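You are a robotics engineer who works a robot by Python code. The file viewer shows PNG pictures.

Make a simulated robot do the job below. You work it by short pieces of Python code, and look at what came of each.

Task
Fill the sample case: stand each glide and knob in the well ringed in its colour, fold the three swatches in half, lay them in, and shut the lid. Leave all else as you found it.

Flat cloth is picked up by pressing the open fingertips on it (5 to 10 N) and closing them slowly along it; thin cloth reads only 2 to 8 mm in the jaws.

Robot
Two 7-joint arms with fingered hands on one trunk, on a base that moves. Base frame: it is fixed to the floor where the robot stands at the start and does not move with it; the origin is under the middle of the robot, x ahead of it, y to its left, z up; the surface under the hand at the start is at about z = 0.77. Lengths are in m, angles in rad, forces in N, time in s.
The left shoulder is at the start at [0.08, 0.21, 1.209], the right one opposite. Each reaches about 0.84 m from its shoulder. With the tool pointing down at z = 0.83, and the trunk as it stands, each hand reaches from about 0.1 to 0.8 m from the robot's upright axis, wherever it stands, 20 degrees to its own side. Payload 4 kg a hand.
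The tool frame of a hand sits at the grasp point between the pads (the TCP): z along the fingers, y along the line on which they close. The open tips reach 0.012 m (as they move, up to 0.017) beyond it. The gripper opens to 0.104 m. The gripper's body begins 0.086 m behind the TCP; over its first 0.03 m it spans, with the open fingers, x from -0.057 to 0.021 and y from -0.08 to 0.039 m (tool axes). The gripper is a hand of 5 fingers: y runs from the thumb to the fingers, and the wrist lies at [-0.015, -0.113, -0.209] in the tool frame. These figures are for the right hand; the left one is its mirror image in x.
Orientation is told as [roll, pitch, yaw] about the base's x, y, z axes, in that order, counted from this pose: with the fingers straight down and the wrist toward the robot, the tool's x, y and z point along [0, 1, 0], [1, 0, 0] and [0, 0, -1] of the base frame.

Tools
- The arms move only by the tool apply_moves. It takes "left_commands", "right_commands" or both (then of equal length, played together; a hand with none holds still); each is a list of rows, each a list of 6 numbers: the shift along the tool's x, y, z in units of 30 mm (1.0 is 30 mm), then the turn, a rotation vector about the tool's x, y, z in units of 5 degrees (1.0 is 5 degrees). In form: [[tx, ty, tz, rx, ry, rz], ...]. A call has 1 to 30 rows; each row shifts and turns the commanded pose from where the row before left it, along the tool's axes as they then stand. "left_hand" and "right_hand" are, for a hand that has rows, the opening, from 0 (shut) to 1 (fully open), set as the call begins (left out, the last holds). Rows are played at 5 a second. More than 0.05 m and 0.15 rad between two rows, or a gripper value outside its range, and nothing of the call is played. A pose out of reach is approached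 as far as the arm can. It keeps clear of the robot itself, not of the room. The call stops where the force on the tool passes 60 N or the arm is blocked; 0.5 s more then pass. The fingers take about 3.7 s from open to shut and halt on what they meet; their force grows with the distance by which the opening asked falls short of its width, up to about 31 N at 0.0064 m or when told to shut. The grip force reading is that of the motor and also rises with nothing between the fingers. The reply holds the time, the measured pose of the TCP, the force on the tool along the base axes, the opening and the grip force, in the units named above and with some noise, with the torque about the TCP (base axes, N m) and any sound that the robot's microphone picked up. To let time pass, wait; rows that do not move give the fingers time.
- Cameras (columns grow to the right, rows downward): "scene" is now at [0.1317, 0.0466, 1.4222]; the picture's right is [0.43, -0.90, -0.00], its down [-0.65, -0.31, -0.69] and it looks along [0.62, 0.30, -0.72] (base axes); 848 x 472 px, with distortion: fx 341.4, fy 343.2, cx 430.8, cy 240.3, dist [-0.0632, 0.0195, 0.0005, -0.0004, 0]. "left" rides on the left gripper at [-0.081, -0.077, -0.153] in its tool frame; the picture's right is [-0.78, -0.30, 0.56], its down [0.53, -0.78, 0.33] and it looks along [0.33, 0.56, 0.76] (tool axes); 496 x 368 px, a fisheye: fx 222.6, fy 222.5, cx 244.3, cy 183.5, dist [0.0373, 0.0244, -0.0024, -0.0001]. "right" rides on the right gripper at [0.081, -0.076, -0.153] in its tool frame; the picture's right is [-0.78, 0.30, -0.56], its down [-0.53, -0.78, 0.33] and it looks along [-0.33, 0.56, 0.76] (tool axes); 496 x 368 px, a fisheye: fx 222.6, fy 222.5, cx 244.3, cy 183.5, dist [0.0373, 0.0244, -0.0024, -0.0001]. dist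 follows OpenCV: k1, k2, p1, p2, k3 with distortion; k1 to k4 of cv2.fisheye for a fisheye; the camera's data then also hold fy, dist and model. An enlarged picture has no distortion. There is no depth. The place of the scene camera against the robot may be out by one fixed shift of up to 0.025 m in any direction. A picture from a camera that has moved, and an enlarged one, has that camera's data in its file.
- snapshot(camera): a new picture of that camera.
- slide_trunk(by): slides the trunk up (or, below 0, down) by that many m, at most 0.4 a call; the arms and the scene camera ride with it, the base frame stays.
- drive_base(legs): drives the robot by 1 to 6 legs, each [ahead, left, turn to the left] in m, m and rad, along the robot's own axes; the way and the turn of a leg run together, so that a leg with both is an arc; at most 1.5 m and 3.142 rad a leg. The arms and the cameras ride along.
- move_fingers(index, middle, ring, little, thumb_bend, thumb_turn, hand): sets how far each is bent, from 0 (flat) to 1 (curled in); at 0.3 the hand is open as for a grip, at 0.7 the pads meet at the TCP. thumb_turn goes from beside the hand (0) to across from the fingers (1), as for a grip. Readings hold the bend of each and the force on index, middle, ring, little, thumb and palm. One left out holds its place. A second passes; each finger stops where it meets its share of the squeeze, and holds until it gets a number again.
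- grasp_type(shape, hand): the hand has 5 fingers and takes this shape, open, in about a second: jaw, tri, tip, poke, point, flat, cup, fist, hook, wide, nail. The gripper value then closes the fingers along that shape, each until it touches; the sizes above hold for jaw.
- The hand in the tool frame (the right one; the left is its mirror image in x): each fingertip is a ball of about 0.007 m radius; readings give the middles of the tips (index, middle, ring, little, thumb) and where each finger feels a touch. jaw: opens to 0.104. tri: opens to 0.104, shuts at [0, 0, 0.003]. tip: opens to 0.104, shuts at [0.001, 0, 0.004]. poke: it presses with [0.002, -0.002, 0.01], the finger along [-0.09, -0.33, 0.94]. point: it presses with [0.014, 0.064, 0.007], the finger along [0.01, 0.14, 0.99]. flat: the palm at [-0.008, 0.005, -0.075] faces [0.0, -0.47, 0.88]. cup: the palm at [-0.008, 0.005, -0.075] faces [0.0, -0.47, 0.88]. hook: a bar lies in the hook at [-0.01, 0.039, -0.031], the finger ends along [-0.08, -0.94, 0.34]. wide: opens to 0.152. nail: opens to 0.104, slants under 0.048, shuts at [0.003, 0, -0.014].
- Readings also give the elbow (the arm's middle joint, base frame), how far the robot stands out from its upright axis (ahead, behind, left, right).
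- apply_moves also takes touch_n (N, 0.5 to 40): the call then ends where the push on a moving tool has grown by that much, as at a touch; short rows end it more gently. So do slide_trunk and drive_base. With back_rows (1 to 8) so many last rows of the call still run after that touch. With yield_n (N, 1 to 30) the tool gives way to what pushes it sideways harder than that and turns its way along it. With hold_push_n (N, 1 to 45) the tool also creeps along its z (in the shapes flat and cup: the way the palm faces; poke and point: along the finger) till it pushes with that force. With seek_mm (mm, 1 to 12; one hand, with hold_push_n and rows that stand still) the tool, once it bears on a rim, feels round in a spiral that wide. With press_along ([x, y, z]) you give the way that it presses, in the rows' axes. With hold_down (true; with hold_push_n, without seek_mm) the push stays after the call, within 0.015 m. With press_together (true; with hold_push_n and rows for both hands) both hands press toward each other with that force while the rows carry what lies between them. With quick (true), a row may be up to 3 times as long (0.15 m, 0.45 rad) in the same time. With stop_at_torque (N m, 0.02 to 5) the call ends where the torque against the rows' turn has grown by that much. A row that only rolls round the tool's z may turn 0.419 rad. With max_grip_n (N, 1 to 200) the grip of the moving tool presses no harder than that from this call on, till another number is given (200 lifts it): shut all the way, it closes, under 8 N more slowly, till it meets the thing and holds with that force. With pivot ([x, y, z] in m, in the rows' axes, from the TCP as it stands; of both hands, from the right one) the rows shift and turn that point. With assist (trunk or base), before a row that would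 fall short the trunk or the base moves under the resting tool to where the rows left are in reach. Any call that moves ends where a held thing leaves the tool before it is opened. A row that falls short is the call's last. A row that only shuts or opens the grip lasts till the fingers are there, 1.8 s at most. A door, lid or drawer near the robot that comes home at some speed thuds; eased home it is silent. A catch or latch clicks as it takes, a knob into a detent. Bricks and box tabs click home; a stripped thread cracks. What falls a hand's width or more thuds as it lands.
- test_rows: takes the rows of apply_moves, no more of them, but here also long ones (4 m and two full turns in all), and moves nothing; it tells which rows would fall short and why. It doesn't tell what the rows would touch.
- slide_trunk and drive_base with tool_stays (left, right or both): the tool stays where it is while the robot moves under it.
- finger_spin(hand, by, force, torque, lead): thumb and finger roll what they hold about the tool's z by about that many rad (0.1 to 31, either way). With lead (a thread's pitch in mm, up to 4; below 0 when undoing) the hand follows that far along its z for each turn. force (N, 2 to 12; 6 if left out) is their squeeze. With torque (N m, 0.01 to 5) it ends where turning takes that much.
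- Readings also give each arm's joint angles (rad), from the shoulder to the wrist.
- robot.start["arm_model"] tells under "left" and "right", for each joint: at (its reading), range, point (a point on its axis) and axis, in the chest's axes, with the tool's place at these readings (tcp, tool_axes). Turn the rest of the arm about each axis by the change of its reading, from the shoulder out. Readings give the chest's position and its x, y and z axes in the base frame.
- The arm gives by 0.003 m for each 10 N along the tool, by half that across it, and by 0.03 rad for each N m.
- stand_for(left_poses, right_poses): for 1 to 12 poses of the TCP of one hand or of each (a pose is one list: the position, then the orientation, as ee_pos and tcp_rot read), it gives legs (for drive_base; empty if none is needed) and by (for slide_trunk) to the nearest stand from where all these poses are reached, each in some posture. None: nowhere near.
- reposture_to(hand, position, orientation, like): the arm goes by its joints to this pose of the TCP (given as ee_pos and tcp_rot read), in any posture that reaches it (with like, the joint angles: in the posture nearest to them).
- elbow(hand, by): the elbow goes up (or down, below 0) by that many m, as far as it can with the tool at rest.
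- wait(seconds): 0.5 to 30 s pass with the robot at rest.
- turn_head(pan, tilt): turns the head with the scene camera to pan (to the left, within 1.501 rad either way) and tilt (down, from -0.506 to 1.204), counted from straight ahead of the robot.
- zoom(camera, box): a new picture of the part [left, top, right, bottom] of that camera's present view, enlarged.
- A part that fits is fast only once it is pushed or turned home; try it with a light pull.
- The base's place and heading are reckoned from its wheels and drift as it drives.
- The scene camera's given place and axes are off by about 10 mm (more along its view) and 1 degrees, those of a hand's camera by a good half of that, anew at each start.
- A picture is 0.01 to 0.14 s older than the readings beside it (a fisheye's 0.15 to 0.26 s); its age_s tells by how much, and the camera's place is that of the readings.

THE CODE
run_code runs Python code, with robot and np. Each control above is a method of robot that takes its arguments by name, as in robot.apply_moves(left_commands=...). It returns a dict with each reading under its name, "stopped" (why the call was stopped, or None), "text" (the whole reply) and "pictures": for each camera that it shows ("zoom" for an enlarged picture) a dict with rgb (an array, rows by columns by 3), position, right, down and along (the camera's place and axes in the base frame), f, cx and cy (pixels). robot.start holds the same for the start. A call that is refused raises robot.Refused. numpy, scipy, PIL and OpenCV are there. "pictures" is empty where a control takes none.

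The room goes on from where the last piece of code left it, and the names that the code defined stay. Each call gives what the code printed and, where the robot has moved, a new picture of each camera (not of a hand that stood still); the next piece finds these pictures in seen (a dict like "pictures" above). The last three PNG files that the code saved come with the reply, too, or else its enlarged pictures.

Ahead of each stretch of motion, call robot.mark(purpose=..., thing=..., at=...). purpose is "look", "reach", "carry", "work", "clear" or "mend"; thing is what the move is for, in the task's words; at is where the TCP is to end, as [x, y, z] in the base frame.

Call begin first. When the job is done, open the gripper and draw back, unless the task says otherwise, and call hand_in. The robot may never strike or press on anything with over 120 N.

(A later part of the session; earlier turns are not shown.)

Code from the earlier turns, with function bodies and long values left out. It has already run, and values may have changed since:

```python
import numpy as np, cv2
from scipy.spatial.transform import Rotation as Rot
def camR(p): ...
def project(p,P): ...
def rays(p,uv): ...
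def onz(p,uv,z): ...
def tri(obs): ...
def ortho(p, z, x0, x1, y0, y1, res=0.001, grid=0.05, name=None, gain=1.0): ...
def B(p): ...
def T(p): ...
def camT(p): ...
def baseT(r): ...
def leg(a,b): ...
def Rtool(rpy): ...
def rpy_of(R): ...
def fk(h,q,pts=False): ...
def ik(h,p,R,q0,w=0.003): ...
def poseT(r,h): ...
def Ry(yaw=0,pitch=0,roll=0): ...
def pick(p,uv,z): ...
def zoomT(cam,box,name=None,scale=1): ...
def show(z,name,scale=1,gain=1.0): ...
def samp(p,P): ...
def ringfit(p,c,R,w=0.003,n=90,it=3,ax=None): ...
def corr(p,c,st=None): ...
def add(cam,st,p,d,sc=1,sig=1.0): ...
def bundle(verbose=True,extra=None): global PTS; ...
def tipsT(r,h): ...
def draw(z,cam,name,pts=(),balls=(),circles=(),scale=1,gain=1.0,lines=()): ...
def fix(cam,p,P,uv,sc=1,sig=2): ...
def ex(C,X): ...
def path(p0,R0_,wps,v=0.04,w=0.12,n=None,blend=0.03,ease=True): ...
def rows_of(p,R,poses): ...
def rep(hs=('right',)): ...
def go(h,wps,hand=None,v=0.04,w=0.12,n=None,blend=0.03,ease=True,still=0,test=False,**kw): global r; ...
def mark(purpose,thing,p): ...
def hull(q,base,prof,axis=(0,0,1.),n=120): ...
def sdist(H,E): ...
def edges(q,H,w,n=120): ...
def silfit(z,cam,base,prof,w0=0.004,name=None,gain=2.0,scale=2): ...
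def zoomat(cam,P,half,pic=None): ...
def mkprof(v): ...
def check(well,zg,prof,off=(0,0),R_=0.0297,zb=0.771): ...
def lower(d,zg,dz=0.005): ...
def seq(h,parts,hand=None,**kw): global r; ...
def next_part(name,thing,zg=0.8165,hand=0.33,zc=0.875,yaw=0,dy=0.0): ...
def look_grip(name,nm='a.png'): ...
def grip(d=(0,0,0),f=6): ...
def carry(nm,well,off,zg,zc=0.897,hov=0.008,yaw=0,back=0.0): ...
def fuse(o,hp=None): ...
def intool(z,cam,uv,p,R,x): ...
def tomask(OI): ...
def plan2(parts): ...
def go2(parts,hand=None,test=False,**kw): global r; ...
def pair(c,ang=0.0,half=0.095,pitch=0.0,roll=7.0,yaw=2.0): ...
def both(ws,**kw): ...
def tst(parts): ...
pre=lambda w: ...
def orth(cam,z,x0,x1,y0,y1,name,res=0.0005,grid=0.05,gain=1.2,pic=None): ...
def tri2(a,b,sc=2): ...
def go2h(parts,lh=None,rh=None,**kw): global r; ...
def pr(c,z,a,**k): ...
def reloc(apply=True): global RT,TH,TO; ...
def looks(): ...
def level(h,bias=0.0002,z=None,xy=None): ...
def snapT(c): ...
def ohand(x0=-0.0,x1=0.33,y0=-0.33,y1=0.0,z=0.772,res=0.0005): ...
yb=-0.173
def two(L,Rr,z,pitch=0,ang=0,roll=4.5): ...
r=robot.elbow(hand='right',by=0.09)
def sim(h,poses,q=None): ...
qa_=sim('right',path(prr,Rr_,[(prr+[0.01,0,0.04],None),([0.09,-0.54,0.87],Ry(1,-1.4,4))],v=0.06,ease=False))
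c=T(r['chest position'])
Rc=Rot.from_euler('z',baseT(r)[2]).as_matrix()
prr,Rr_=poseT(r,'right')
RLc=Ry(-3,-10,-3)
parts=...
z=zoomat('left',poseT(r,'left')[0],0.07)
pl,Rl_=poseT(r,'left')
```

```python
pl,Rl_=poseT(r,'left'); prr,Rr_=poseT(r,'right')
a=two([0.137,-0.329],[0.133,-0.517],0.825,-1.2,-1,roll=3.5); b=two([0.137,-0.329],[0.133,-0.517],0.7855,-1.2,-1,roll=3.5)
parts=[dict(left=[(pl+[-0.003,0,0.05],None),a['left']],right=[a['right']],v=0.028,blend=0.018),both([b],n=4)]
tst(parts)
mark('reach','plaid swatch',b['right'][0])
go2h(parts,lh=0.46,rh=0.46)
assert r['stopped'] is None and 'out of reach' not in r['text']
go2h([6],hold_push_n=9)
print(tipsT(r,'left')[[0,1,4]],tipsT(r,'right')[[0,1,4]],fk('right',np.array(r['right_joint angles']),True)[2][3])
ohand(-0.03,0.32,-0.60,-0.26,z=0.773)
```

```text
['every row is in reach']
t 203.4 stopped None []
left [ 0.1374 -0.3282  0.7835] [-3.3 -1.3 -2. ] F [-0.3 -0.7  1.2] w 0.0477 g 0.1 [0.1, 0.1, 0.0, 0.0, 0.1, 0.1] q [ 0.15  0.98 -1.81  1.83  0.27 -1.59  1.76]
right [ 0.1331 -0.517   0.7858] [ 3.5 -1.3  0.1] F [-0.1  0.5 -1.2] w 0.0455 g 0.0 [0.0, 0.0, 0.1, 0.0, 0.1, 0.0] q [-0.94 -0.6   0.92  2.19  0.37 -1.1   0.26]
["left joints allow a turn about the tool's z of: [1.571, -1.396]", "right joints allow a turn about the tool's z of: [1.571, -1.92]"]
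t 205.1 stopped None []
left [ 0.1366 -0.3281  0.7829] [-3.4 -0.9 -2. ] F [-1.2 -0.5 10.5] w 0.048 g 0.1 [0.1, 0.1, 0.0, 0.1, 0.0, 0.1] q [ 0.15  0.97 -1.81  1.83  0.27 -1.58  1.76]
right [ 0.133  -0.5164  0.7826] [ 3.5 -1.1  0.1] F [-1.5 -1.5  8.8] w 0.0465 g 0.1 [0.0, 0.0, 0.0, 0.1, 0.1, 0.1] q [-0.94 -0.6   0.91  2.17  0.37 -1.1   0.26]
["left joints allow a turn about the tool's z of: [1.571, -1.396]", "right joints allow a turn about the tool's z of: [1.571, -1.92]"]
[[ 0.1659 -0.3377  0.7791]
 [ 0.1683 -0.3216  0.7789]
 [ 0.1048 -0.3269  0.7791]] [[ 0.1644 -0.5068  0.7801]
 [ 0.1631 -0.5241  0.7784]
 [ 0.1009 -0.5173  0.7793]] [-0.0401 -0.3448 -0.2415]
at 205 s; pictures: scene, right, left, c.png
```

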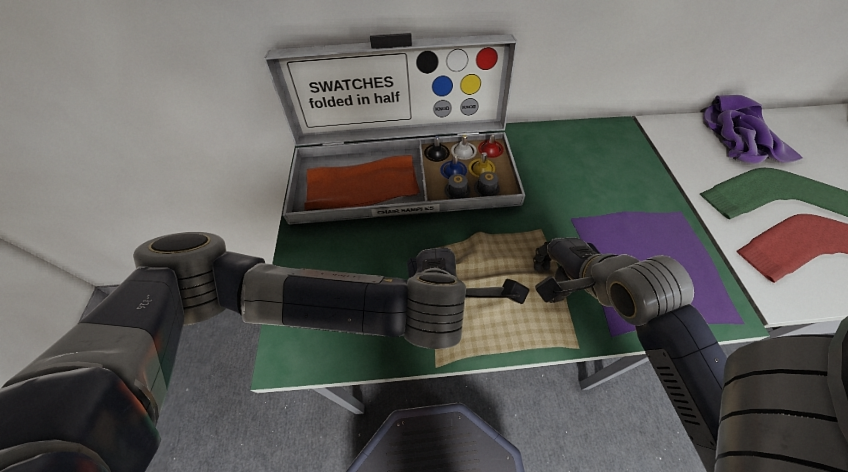

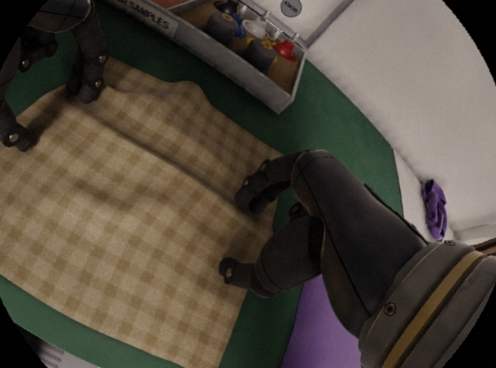

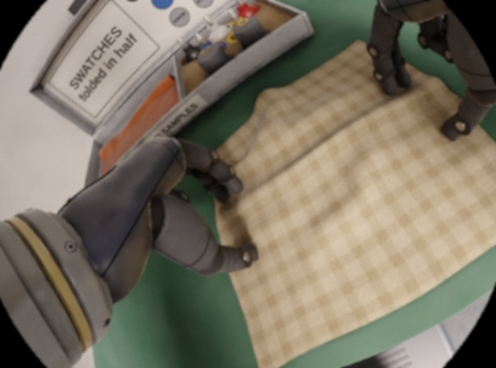

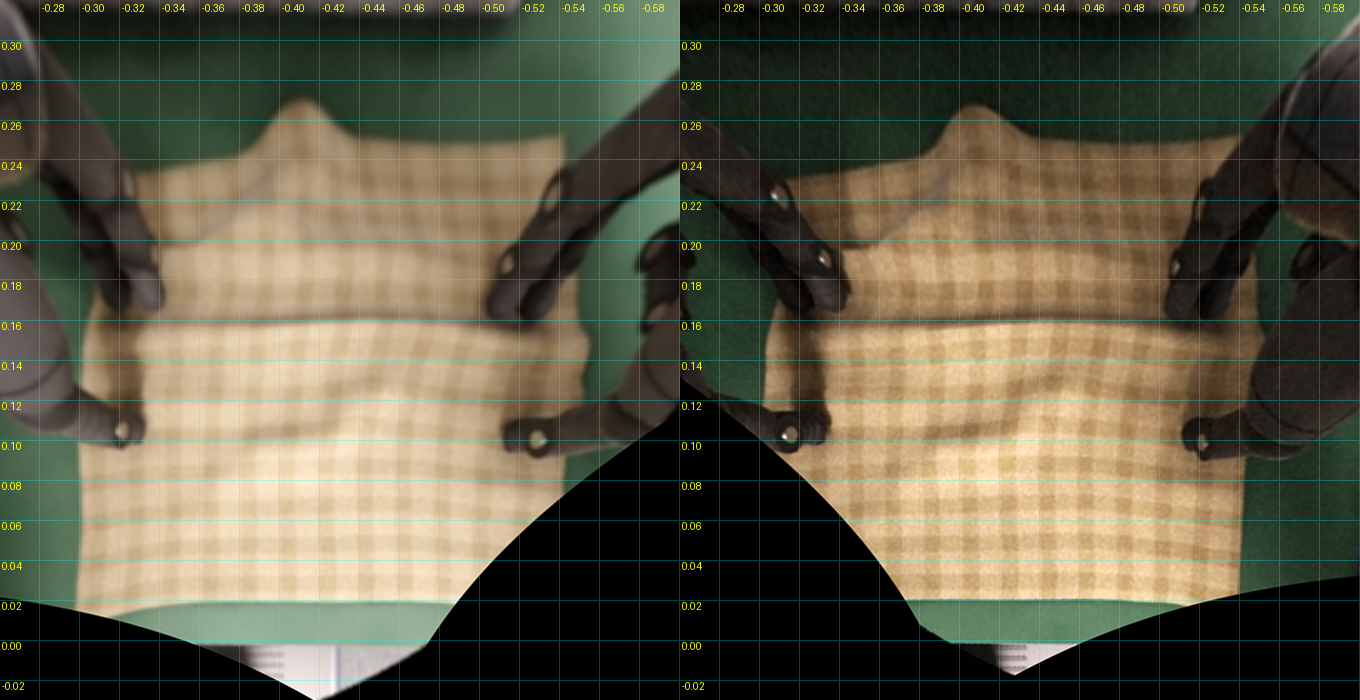

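```python
mark('work','plaid swatch (pinch on its middle line)',poseT(r,'right')[0])
go2h([6],lh=0.2,rh=0.2,hold_push_n=9)
go2h([4],lh=0,rh=0,hold_push_n=4,max_grip_n=200)
print(tipsT(r,'left')[[0,1,4]],tipsT(r,'right')[[0,1,4]])
looks(); ohand(-0.03,0.32,-0.60,-0.26,z=0.773)
```

```text
t 208.0 stopped None []
left [ 0.1398 -0.3281  0.7815] [-3.6 -1.8 -1.8] F [ 1.9  0.7 10.2] w 0.0092 g 0.9 [0.0, 0.0, 0.1, 0.0, 0.0, 0.0] q [ 0.15  0.97 -1.82  1.82  0.25 -1.58  1.77]
right [ 0.1353 -0.5138  0.7808] [ 3.8 -2.   0.1] F [1.2 1.5 9.2] w 0.0104 g 0.8 [0.1, 0.0, 0.1, 0.1, 0.1, 0.0] q [-0.93 -0.6   0.89  2.17  0.36 -1.07  0.26]
["left joints allow a turn about the tool's z of: [1.571, -1.396]", "right joints allow a turn about the tool's z of: [1.571, -1.92]"]
t 209.5 stopped None []
left [ 0.1376 -0.3288  0.7811] [-3.5 -1.5 -2. ] F [ 0.1 -3.   5.3] w 0.0039 g 31.0 [0.0, 0.1, 0.0, 0.1, 0.1, 0.0] q [ 0.15  0.97 -1.82  1.82  0.26 -1.58  1.77]
right [ 0.1342 -0.5141  0.7826] [ 3.8 -1.7  0.2] F [0.5 2.3 4.9] w 0.0 g 31.1 [0.0, 0.1, 0.0, 0.1, 0.1, 0.0] q [-0.93 -0.6   0.89  2.18  0.36 -1.08  0.26]
["left joints allow a turn about the tool's z of: [1.571, -1.396]", "right joints allow a turn about the tool's z of: [1.571, -1.92]"]
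[[ 0.1457 -0.3375  0.7787]
 [ 0.1433 -0.3205  0.7792]
 [ 0.1318 -0.3309  0.7796]] [[ 0.1388 -0.5048  0.7782]
 [ 0.1385 -0.5231  0.7783]
 [ 0.1272 -0.5144  0.7815]]
at 209 s; pictures: scene, right, left, a.png, b.png, c.png
```

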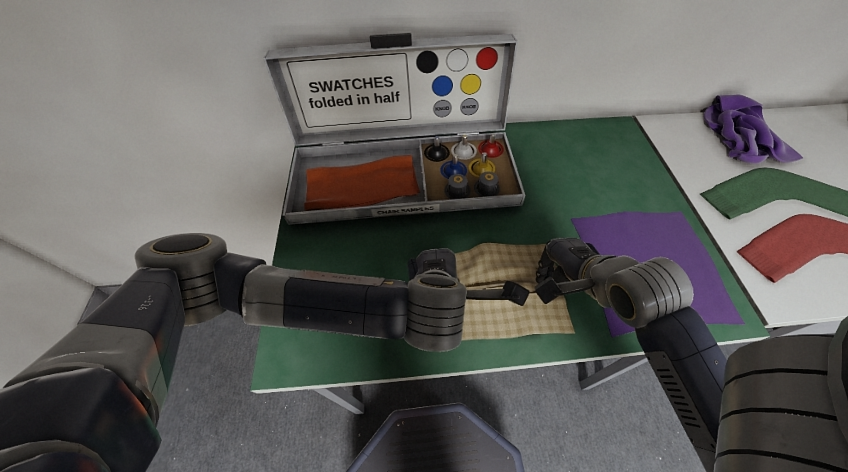

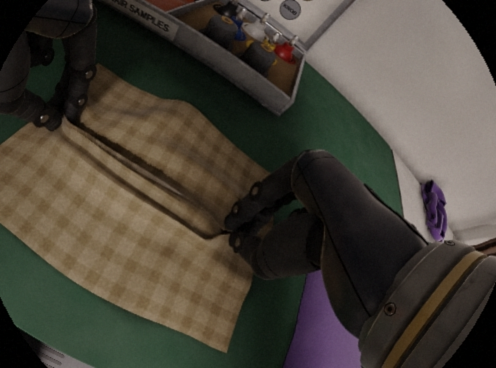

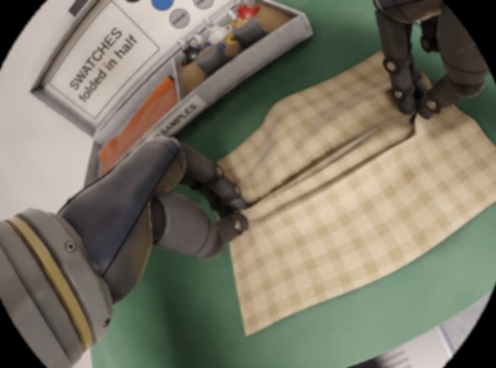

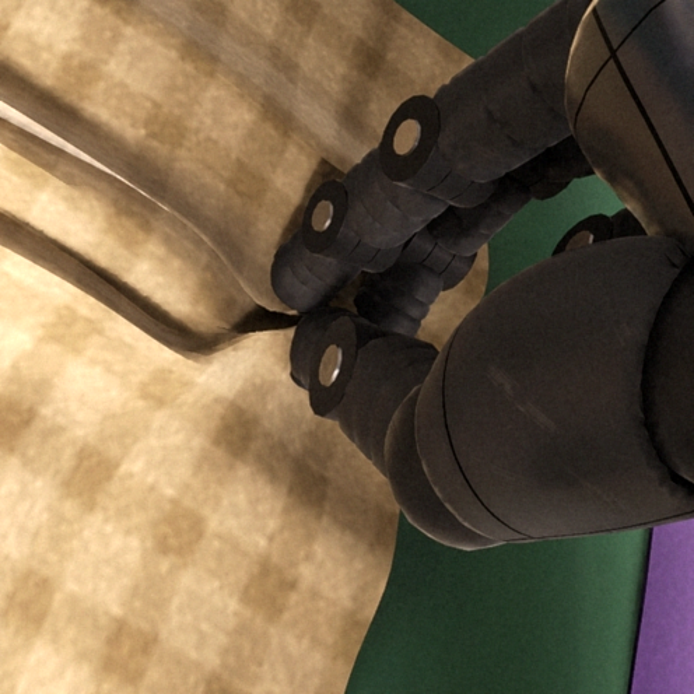

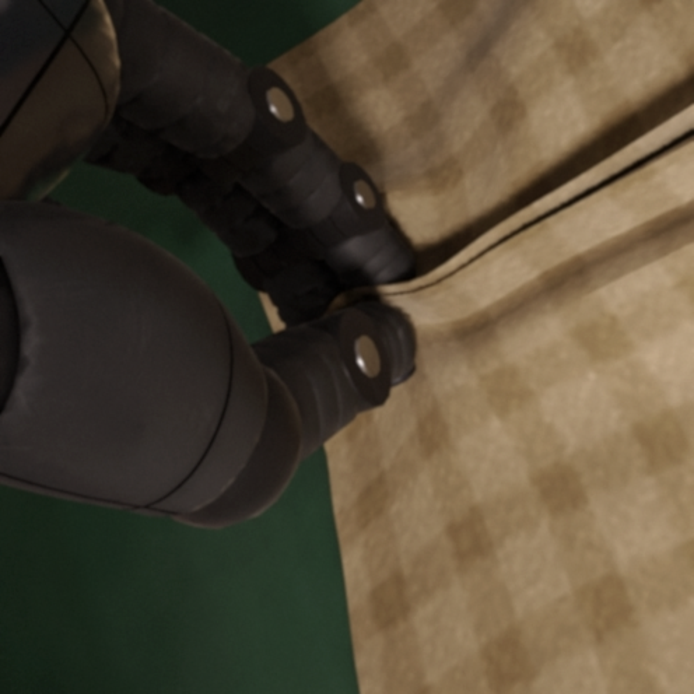

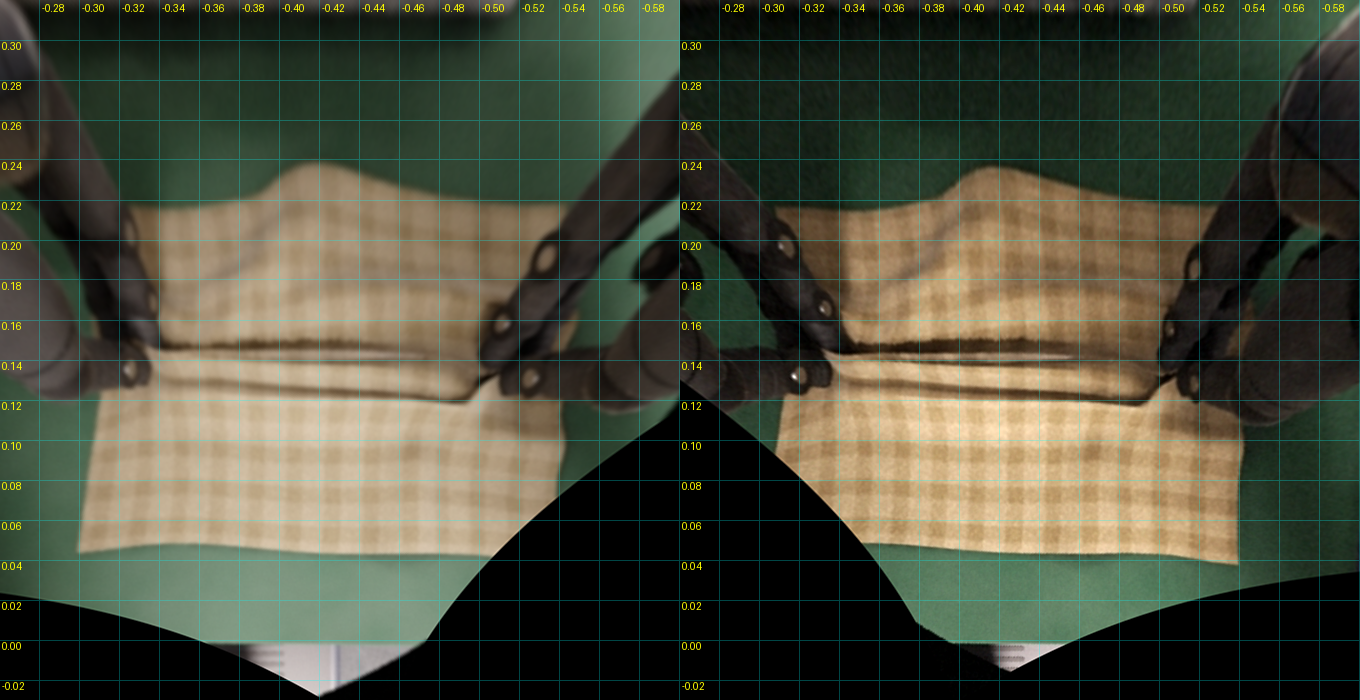

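```python
pl,Rl_=poseT(r,'left'); prr,Rr_=poseT(r,'right')
mark('work','plaid swatch (lift so it folds in half)',prr+[0,0,0.015])
go2h([dict(left=[(pl+[0,-0.001,0.014],None)],right=[(prr+[0,0.001,0.014],None)],n=3)])
looks(); z=zoomat('left',poseT(r,'right')[0],0.06); show(z,'c.png',1.4,1.1)
```

```text
t 210.6 stopped None []
left [ 0.137  -0.3292  0.7924] [-3.3 -1.3 -2. ] F [ 0.4 -3.  -0.5] w 0.0018 g 31.3 [0.0, 0.0, 0.0, 0.0, 0.0, 0.1] q [ 0.14  0.98 -1.78  1.85  0.28 -1.62  1.75]
right [ 0.1327 -0.5148  0.7928] [ 3.7 -1.2  0.1] F [-1.8  1.6 -2.5] w 0.0 g 31.3 [0.1, 0.1, 0.0, 0.1, 0.1, 0.0] q [-0.94 -0.59  0.93  2.21  0.38 -1.14  0.25]
["left joints allow a turn about the tool's z of: [1.571, -1.396]", "right joints allow a turn about the tool's z of: [2.094, -1.92]"]
at 211 s; pictures: scene, right, left, a.png, b.png, c.png
```

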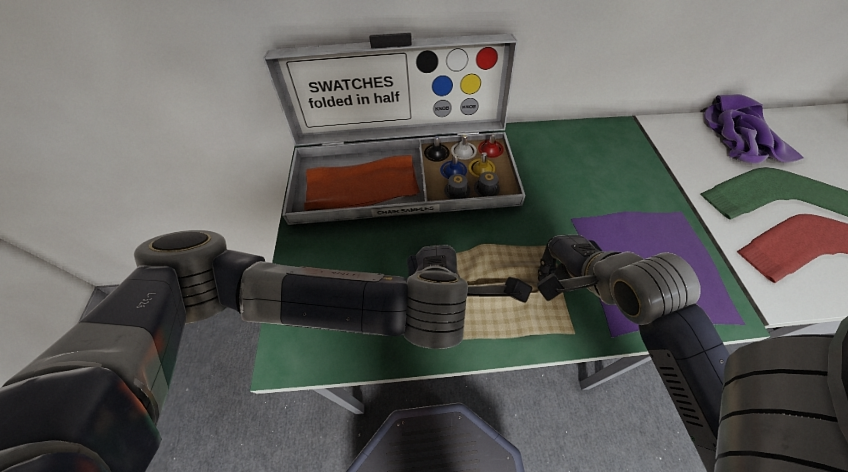

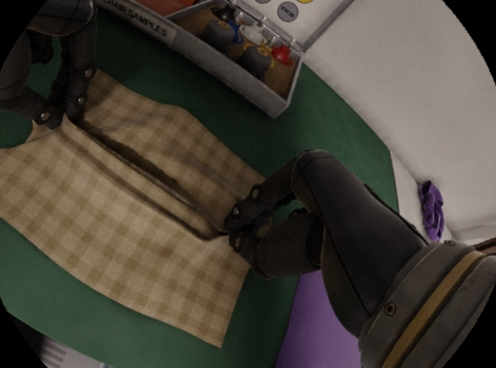

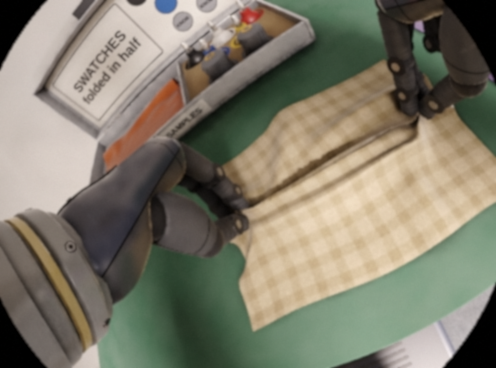

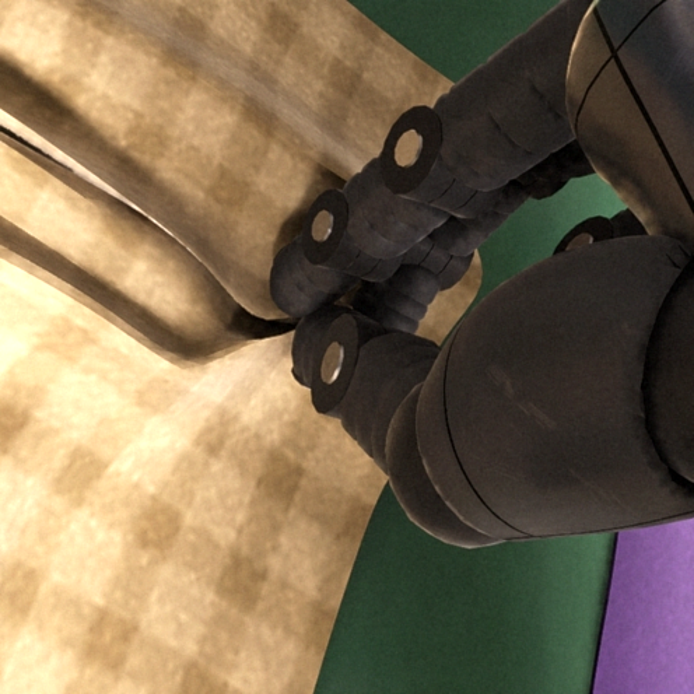

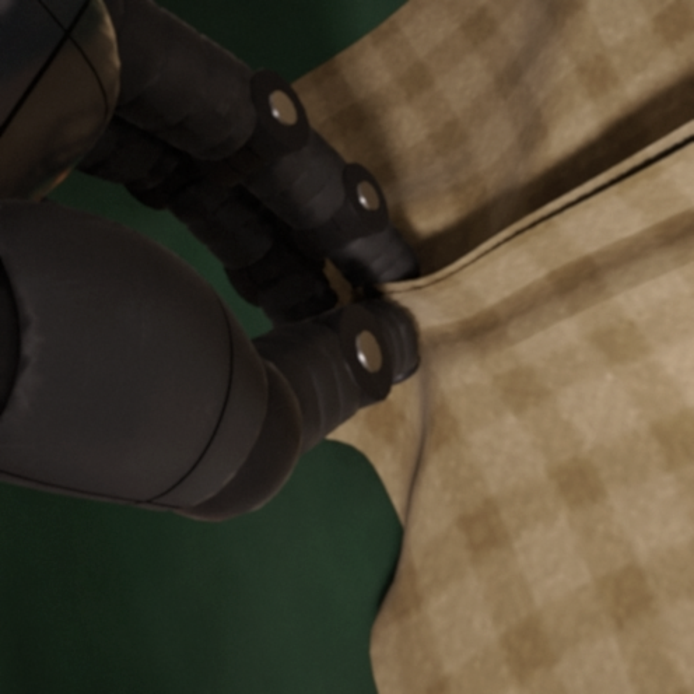

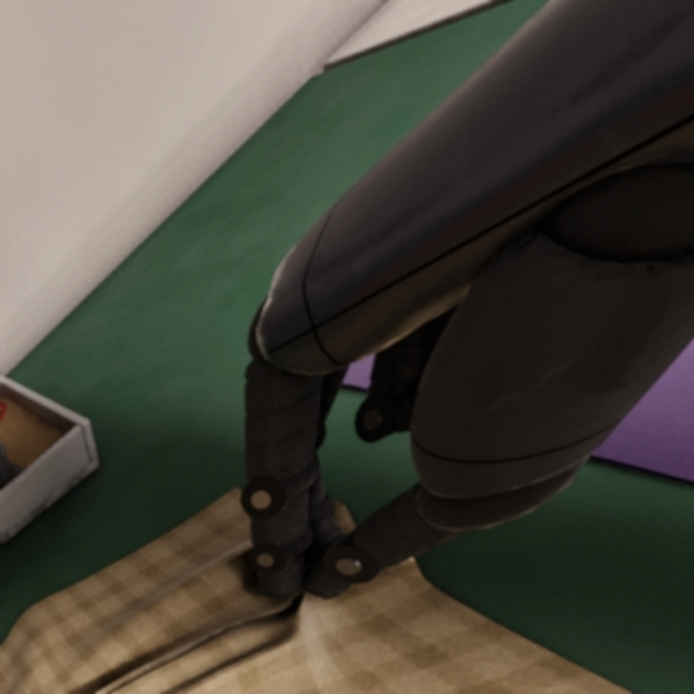

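```python
c0=(poseT(r,'left')[0]+poseT(r,'right')[0])[:2]/2; print(c0,np.linalg.norm(poseT(r,'left')[0]-poseT(r,'right')[0]))
k=dict(half=0.0922,roll=4.5,pitch=-2)
ws=[pr(c0+[0.003,0],0.86,-1.3,**k),pr(c0+[0.03,0.01],0.918,-1,**k),pr([0.21,-0.31],0.925,-1,**k),pr([0.25,-0.20],0.92,-1,**k)]
lay=[pr([0.29,yb],0.908,-1,**k),pr([0.385,yb],0.862,-1,**k),pr([0.43,yb],0.822,-1,**k),pr([0.462,yb],0.80,-1,**k)]
tst([both(ws,v=0.03),both(lay,v=0.04)])
parts=[both(ws,v=0.021,blend=0.02)]
mark('work','plaid swatch (lift so it folds in half)',ws[-1]['right'][0])
sim('right',[w['right'] for w in ws+lay]);
```

```text
[ 0.1348 -0.422 ] 0.18566531717043988
['every row is in reach']
[ 0.136 -0.514  0.86 ] [-1.19 -0.52  1.3   2.33  0.49 -1.42  0.27] e 0.0 elbow [ 0.   -0.35 -0.26]
[ 0.163 -0.504  0.918] [-1.72 -0.76  1.76  2.32  0.67 -1.58  0.54] e 0.0001 elbow [ 0.09 -0.41 -0.22]
[ 0.208 -0.402  0.925] [-1.86 -0.65  1.57  2.3   0.39 -1.39  0.72] e 0.0466 elbow [ 0.11 -0.39 -0.24]
[ 0.248 -0.292  0.92 ] [-1.12  0.67  0.78  1.88 -0.58 -1.61  0.07] e 0.0001 elbow [ 0.14 -0.04 -0.24]
[ 0.288 -0.265  0.908] [-1.07  0.75  0.76  1.67 -0.6  -1.49  0.11] e 0.0 elbow [ 0.16 -0.03 -0.23]
[ 0.383 -0.265  0.862] [-0.84  0.87  0.76  1.25 -0.58 -1.22  0.11] e 0.0 elbow [ 0.21 -0.04 -0.2 ]
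[ 0.428 -0.265  0.822] [-0.72  0.93  0.75  0.97 -0.6  -1.03  0.14] e 0.0 elbow [ 0.24 -0.05 -0.19]
[ 0.46  -0.265  0.8  ] [-0.61  1.    0.73  0.73 -0.64 -0.9   0.19] e 0.0 elbow [ 0.27 -0.06 -0.17]
at 211 s; pictures: scene
```

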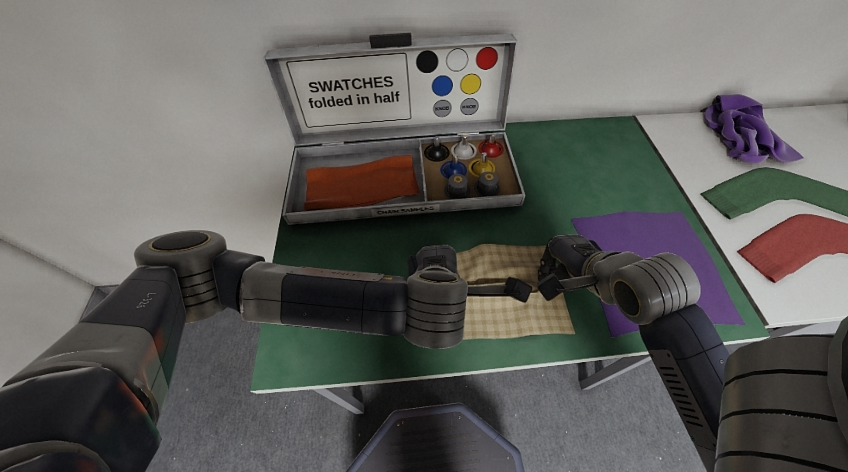

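```python
mark('work','plaid swatch (lift so it folds in half)',ws[1]['right'][0])
go2h([both(ws[:2],v=0.018,blend=0.02)])
print(fk('right',np.array(r['right_joint angles']),True)[2][3])
show(zoomT('right',[0,40,330,368]),'a.png',1.3,1.5); show(zoomT('left',[166,40,496,368]),'b.png',1.3,1.0)
```

```text
t 213.1 stopped None []
left [ 0.1669 -0.3195  0.9179] [-4.4 -1.8 -1.8] F [-0.4 -1.3 -0.3] w 0.0 g 31.1 [0.1, 0.0, 0.0, 0.0, 0.0, 0.1] q [ 0.13  1.19 -1.45  1.97  0.55 -1.81  1.58]
right [ 0.1632 -0.5041  0.9181] [ 4.2 -2.1 -0.3] F [ 0.2  1.  -1.7] w 0.0 g 31.1 [0.1, 0.1, 0.1, 0.0, 0.0, 0.0] q [-1.75 -0.65  1.84  2.34  0.61 -1.66  0.46]
["left joints allow a turn about the tool's z of: [4.363, -1.396]", "right joints allow a turn about the tool's z of: [0.175, -1.571]"]
[ 0.0906 -0.3873 -0.2417]
at 214 s; pictures: scene, right, left, a.png, b.png
```

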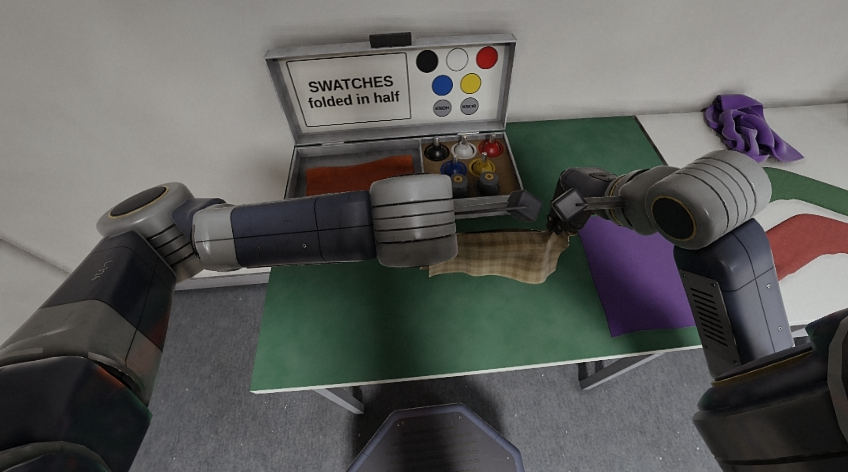

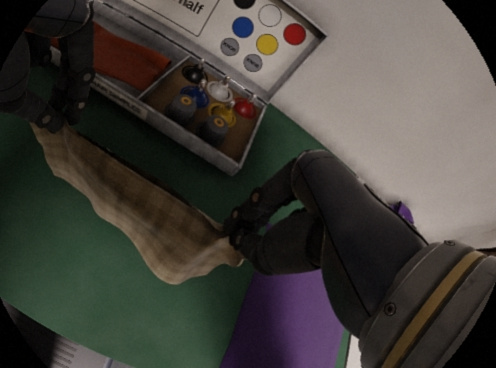

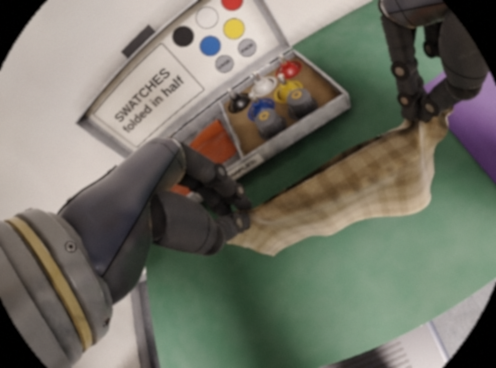

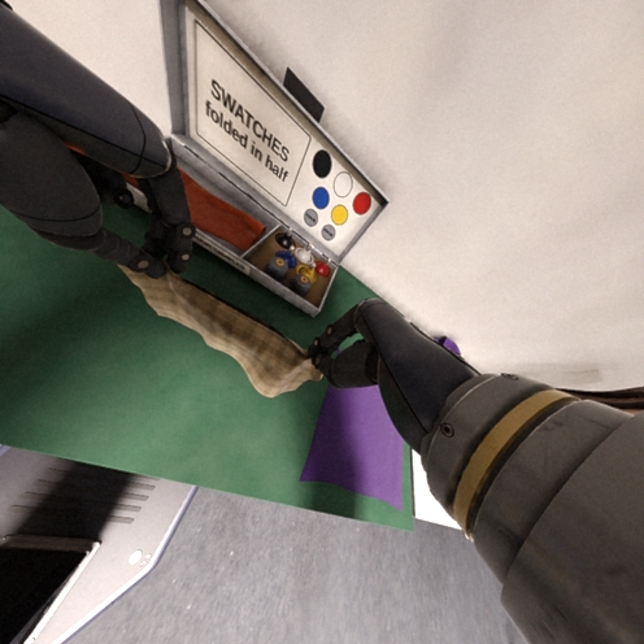

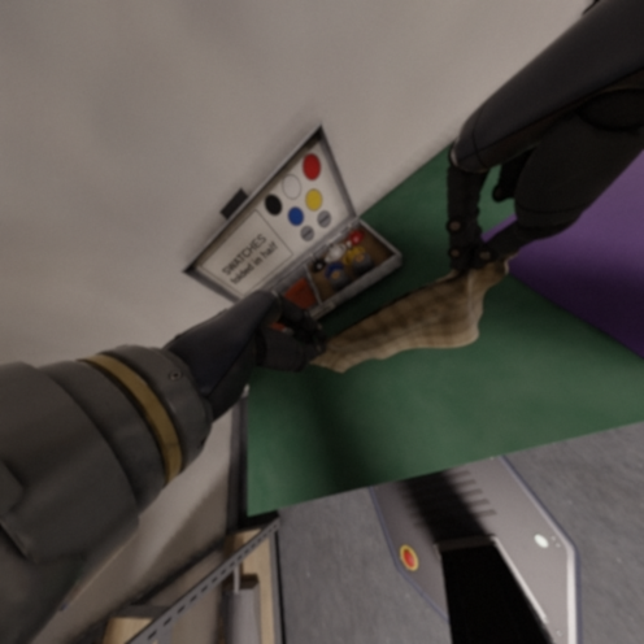

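```python
mark('mend','right elbow (back to its usual side)',poseT(r,'right')[0])
r=robot.slide_trunk(by=0.10,tool_stays='both'); rep(('left','right'))
print(fk('right',np.array(r['right_joint angles']),True)[2][3])
if r['stopped'] is None:
    r=robot.elbow(hand='right',by=-0.10); rep(('left','right'))
    print(fk('right',np.array(r['right_joint angles']),True)[2][3])
sim('right',[w['right'] for w in ws[2:]+lay]);
tst([both(ws[2:],v=0.03),both(lay,v=0.04)])
```

```text
t 215.8 stopped None []
left [ 0.1667 -0.3196  0.9174] [-4.4 -1.8 -1.8] F [-0.1 -1.7  0.2] w 0.0 g 30.7 [0.1, 0.0, 0.0, 0.0, 0.1, 0.1] q [ 0.21  1.03 -1.72  1.87  0.33 -1.58  1.67]
right [ 0.1637 -0.5047  0.917 ] [ 4.2 -2.1 -0.3] F [-0.2  0.6 -1.5] w 0.0 g 31.4 [0.0, 0.0, 0.1, 0.0, 0.0, 0.0] q [-1.22 -0.51  1.18  2.2   0.38 -1.26  0.3 ]
[ 0.0068 -0.3462 -0.2582]
t 217.5 stopped None []
left [ 0.1668 -0.3192  0.9181] [-4.4 -1.8 -1.8] F [ 0.2 -1.  -0.2] w 0.0 g 30.8 [0.0, 0.0, 0.0, 0.0, 0.0, 0.1] q [ 0.21  1.03 -1.72  1.87  0.33 -1.59  1.67]
right [ 0.1637 -0.504   0.9177] [ 4.3 -2.2 -0.2] F [-0.8 -0.1 -1.6] w 0.0 g 31.2 [0.1, 0.1, 0.0, 0.0, 0.0, 0.1] q [-0.46 -0.16  0.67  2.2   0.26 -1.39 -0.09]
['right hand out of reach, approached as far as the arm can: row 1']
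[ 0.0148 -0.2271 -0.2933]
[ 0.208 -0.402  0.925] [-0.66  0.06  0.48  2.06 -0.08 -1.44  0.18] e 0.0 elbow [ 0.07 -0.2  -0.3 ]
[ 0.248 -0.292  0.92 ] [-0.81  0.3   0.35  1.78 -0.32 -1.41  0.41] e 0.0 elbow [ 0.12 -0.15 -0.29]
[ 0.288 -0.265  0.908] [-0.78  0.43  0.34  1.57 -0.35 -1.32  0.42] e 0.0 elbow [ 0.15 -0.13 -0.28]
[ 0.383 -0.265  0.862] [-0.62  0.64  0.35  1.1  -0.36 -1.04  0.36] e 0.0 elbow [ 0.21 -0.11 -0.25]
[ 0.428 -0.265  0.822] [-0.52  0.78  0.34  0.74 -0.4  -0.82  0.39] e 0.0 elbow [ 0.25 -0.11 -0.23]
[ 0.46  -0.265  0.8  ] [-0.42  0.94  0.31  0.38 -0.48 -0.64  0.47] e 0.0 elbow [ 0.29 -0.11 -0.19]
['every row is in reach']
at 218 s; pictures: scene
```

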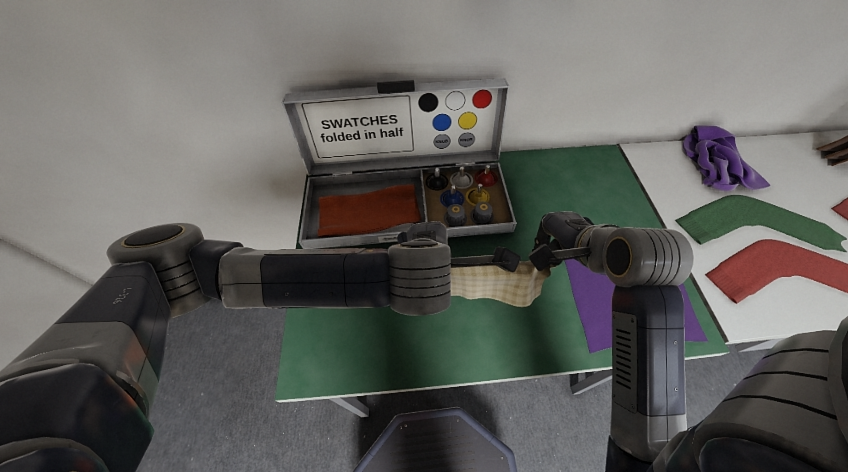

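```python
k=dict(half=0.093,roll=4.5,pitch=-2); yb=-0.172
lay=[pr([0.29,yb],0.908,-1,**k),pr([0.385,yb],0.862,-1,**k),pr([0.43,yb],0.822,-1,**k),pr([0.462,yb],0.802,-1,**k)]
mark('carry','plaid swatch',lay[-1]['right'][0])
go2h([both([pr([0.20,-0.30],0.922,-1,**k),pr([0.245,-0.19],0.918,-1,**k)]+lay,n=29,blend=0.022)])
print(fk('right',np.array(r['right_joint angles']),True)[2][3])
ohand(0.31,0.54,-0.33,0.0,z=0.785)
z=zoomat('scene',[0.42,-0.17,0.785],0.11); show(z,'b.png',1.2,1.4)
```

```text
t 224.8 stopped None []
left [ 0.4649 -0.0796  0.8032] [-4.5 -2.2 -1.9] F [-0.4 -0.2 -0.4] w 0.0 g 31.2 [0.0, 0.0, 0.1, 0.0, 0.1, 0.1] q [ 0.41  1.16 -1.81  0.69  1.15 -0.45  0.59]
right [ 0.4598 -0.2634  0.8019] [ 4.2 -2.1  0.3] F [-0.6  0.   2. ] w 0.0 g 30.6 [0.0, 0.1, 0.0, 0.1, 0.0, 0.1] q [-0.43  0.91  0.27  0.44 -0.44 -0.68  0.46]
["left joints allow a turn about the tool's z of: [0.0, -1.047]", "right joints allow a turn about the tool's z of: [0.349, -0.698]"]
[ 0.2794 -0.1113 -0.1986]
at 225 s; pictures: scene, right, left, c.png, b.png
```

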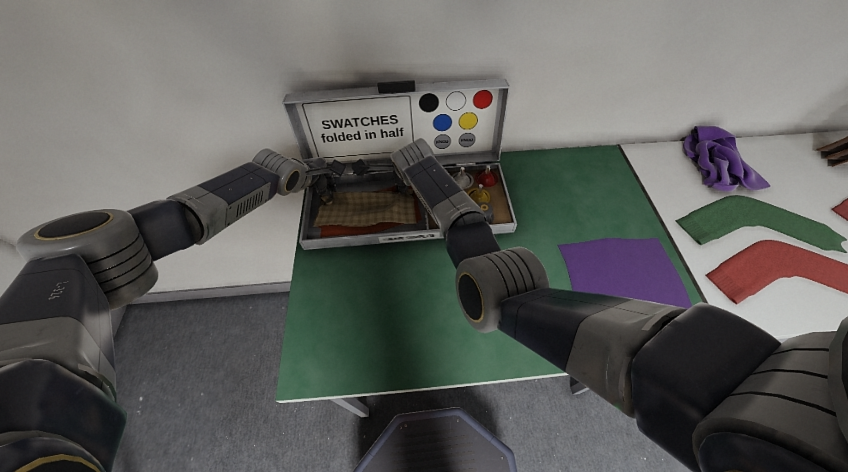

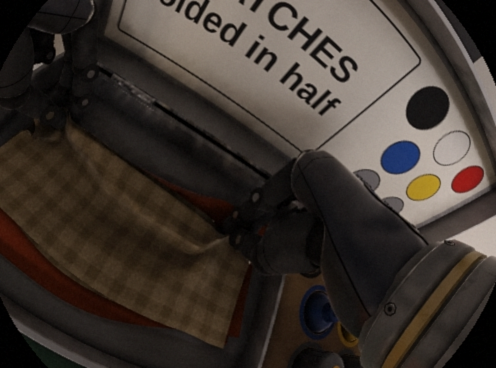

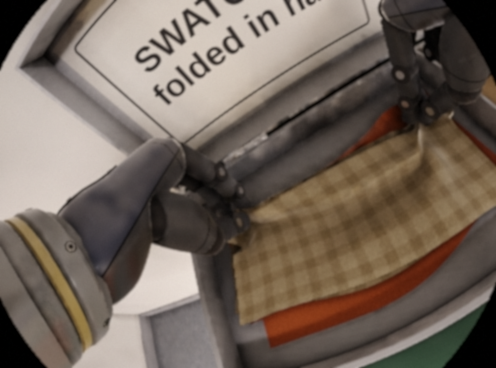

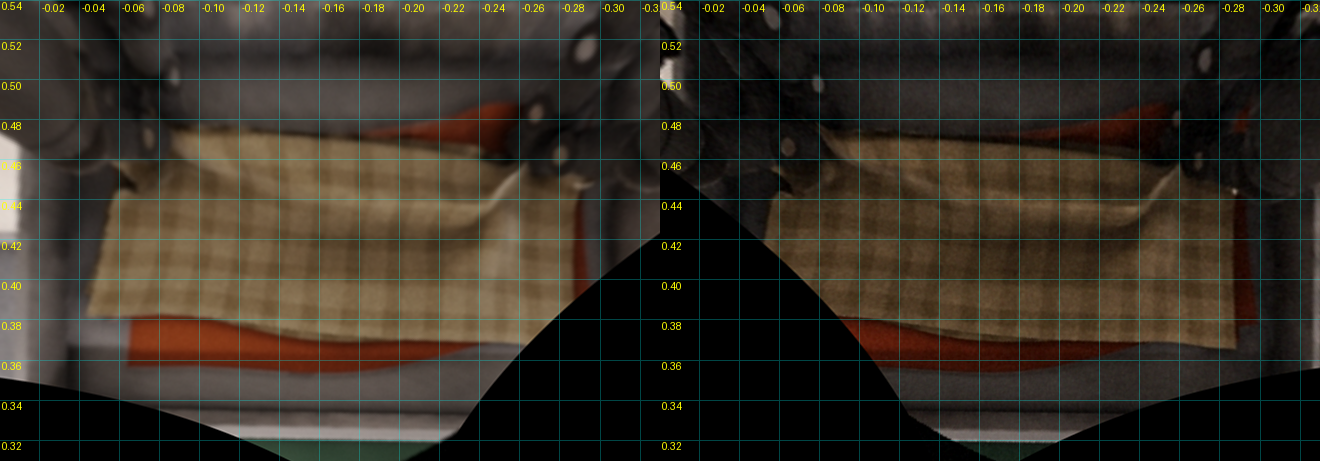

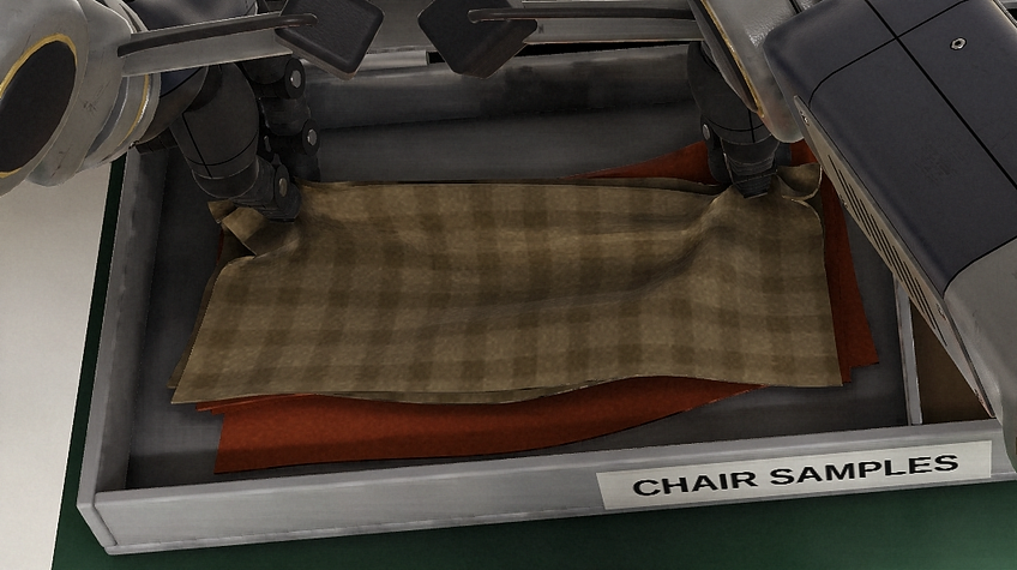

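```python
z=zoomat('scene',[0.375,-0.10,0.783],0.04); show(z,'a.png',1.2,1.8)
z=zoomat('scene',[0.385,-0.25,0.783],0.04); show(z,'b.png',1.2,1.8)
z=zoomT('right',[0,170,260,368]); show(z,'c.png',2,2.2)
```

```text
at 225 s; pictures: a.png, b.png, c.png
```

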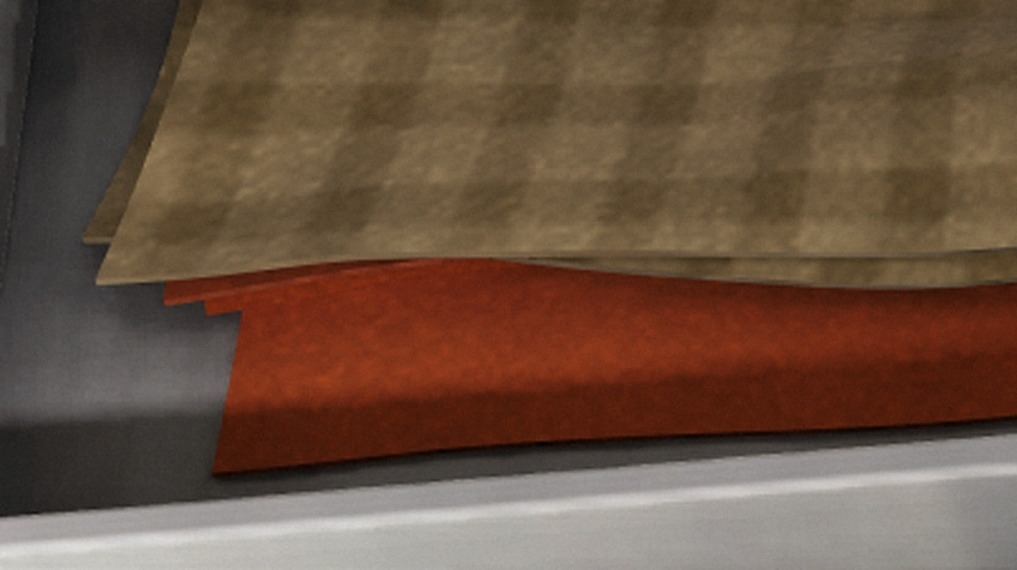

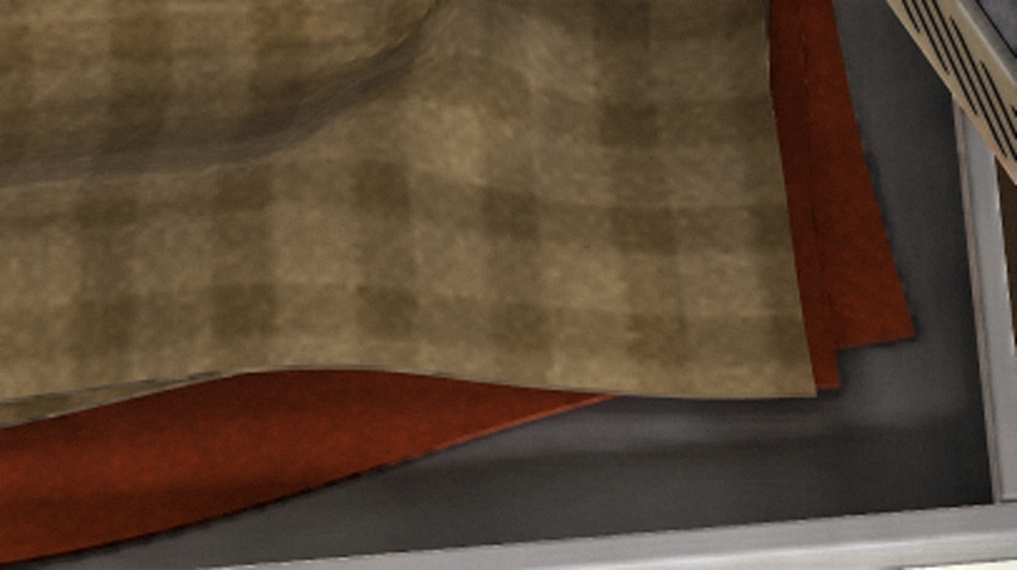

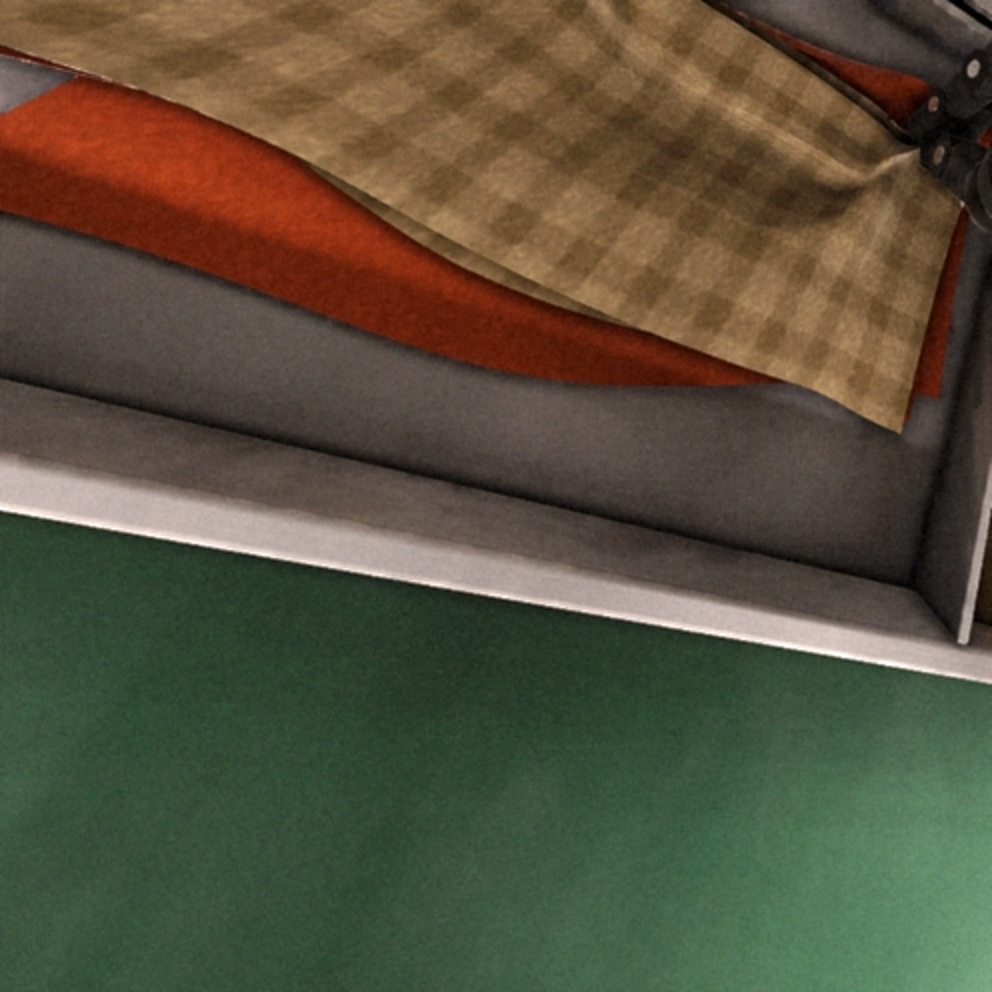

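```python
import os,glob
fs=sorted(glob.glob('*.png'),key=os.path.getmtime); print(len(fs),fs[-60:])
```

```text
10 ['o_right.png', 'o_scene.png', 'o_floor.png', 'o_floor2.png', 'o_s1.png', 'z1.png', 'z2.png', 'a.png', 'b.png', 'c.png']
at 225 s; pictures: none, as the robot has not moved
```

```python
z=zoomat('left',[0.375,-0.075,0.783],0.035); show(z,'a.png',1.6,1.4)
z=zoomat('scene',[0.385,-0.062,0.783],0.02); show(z,'b.png',1.2,2.0)
z=zoomat('right',[0.385,-0.285,0.783],0.035); show(z,'c.png',1.6,2.4)
```

```text
at 225 s; pictures: a.png, b.png, c.png
```

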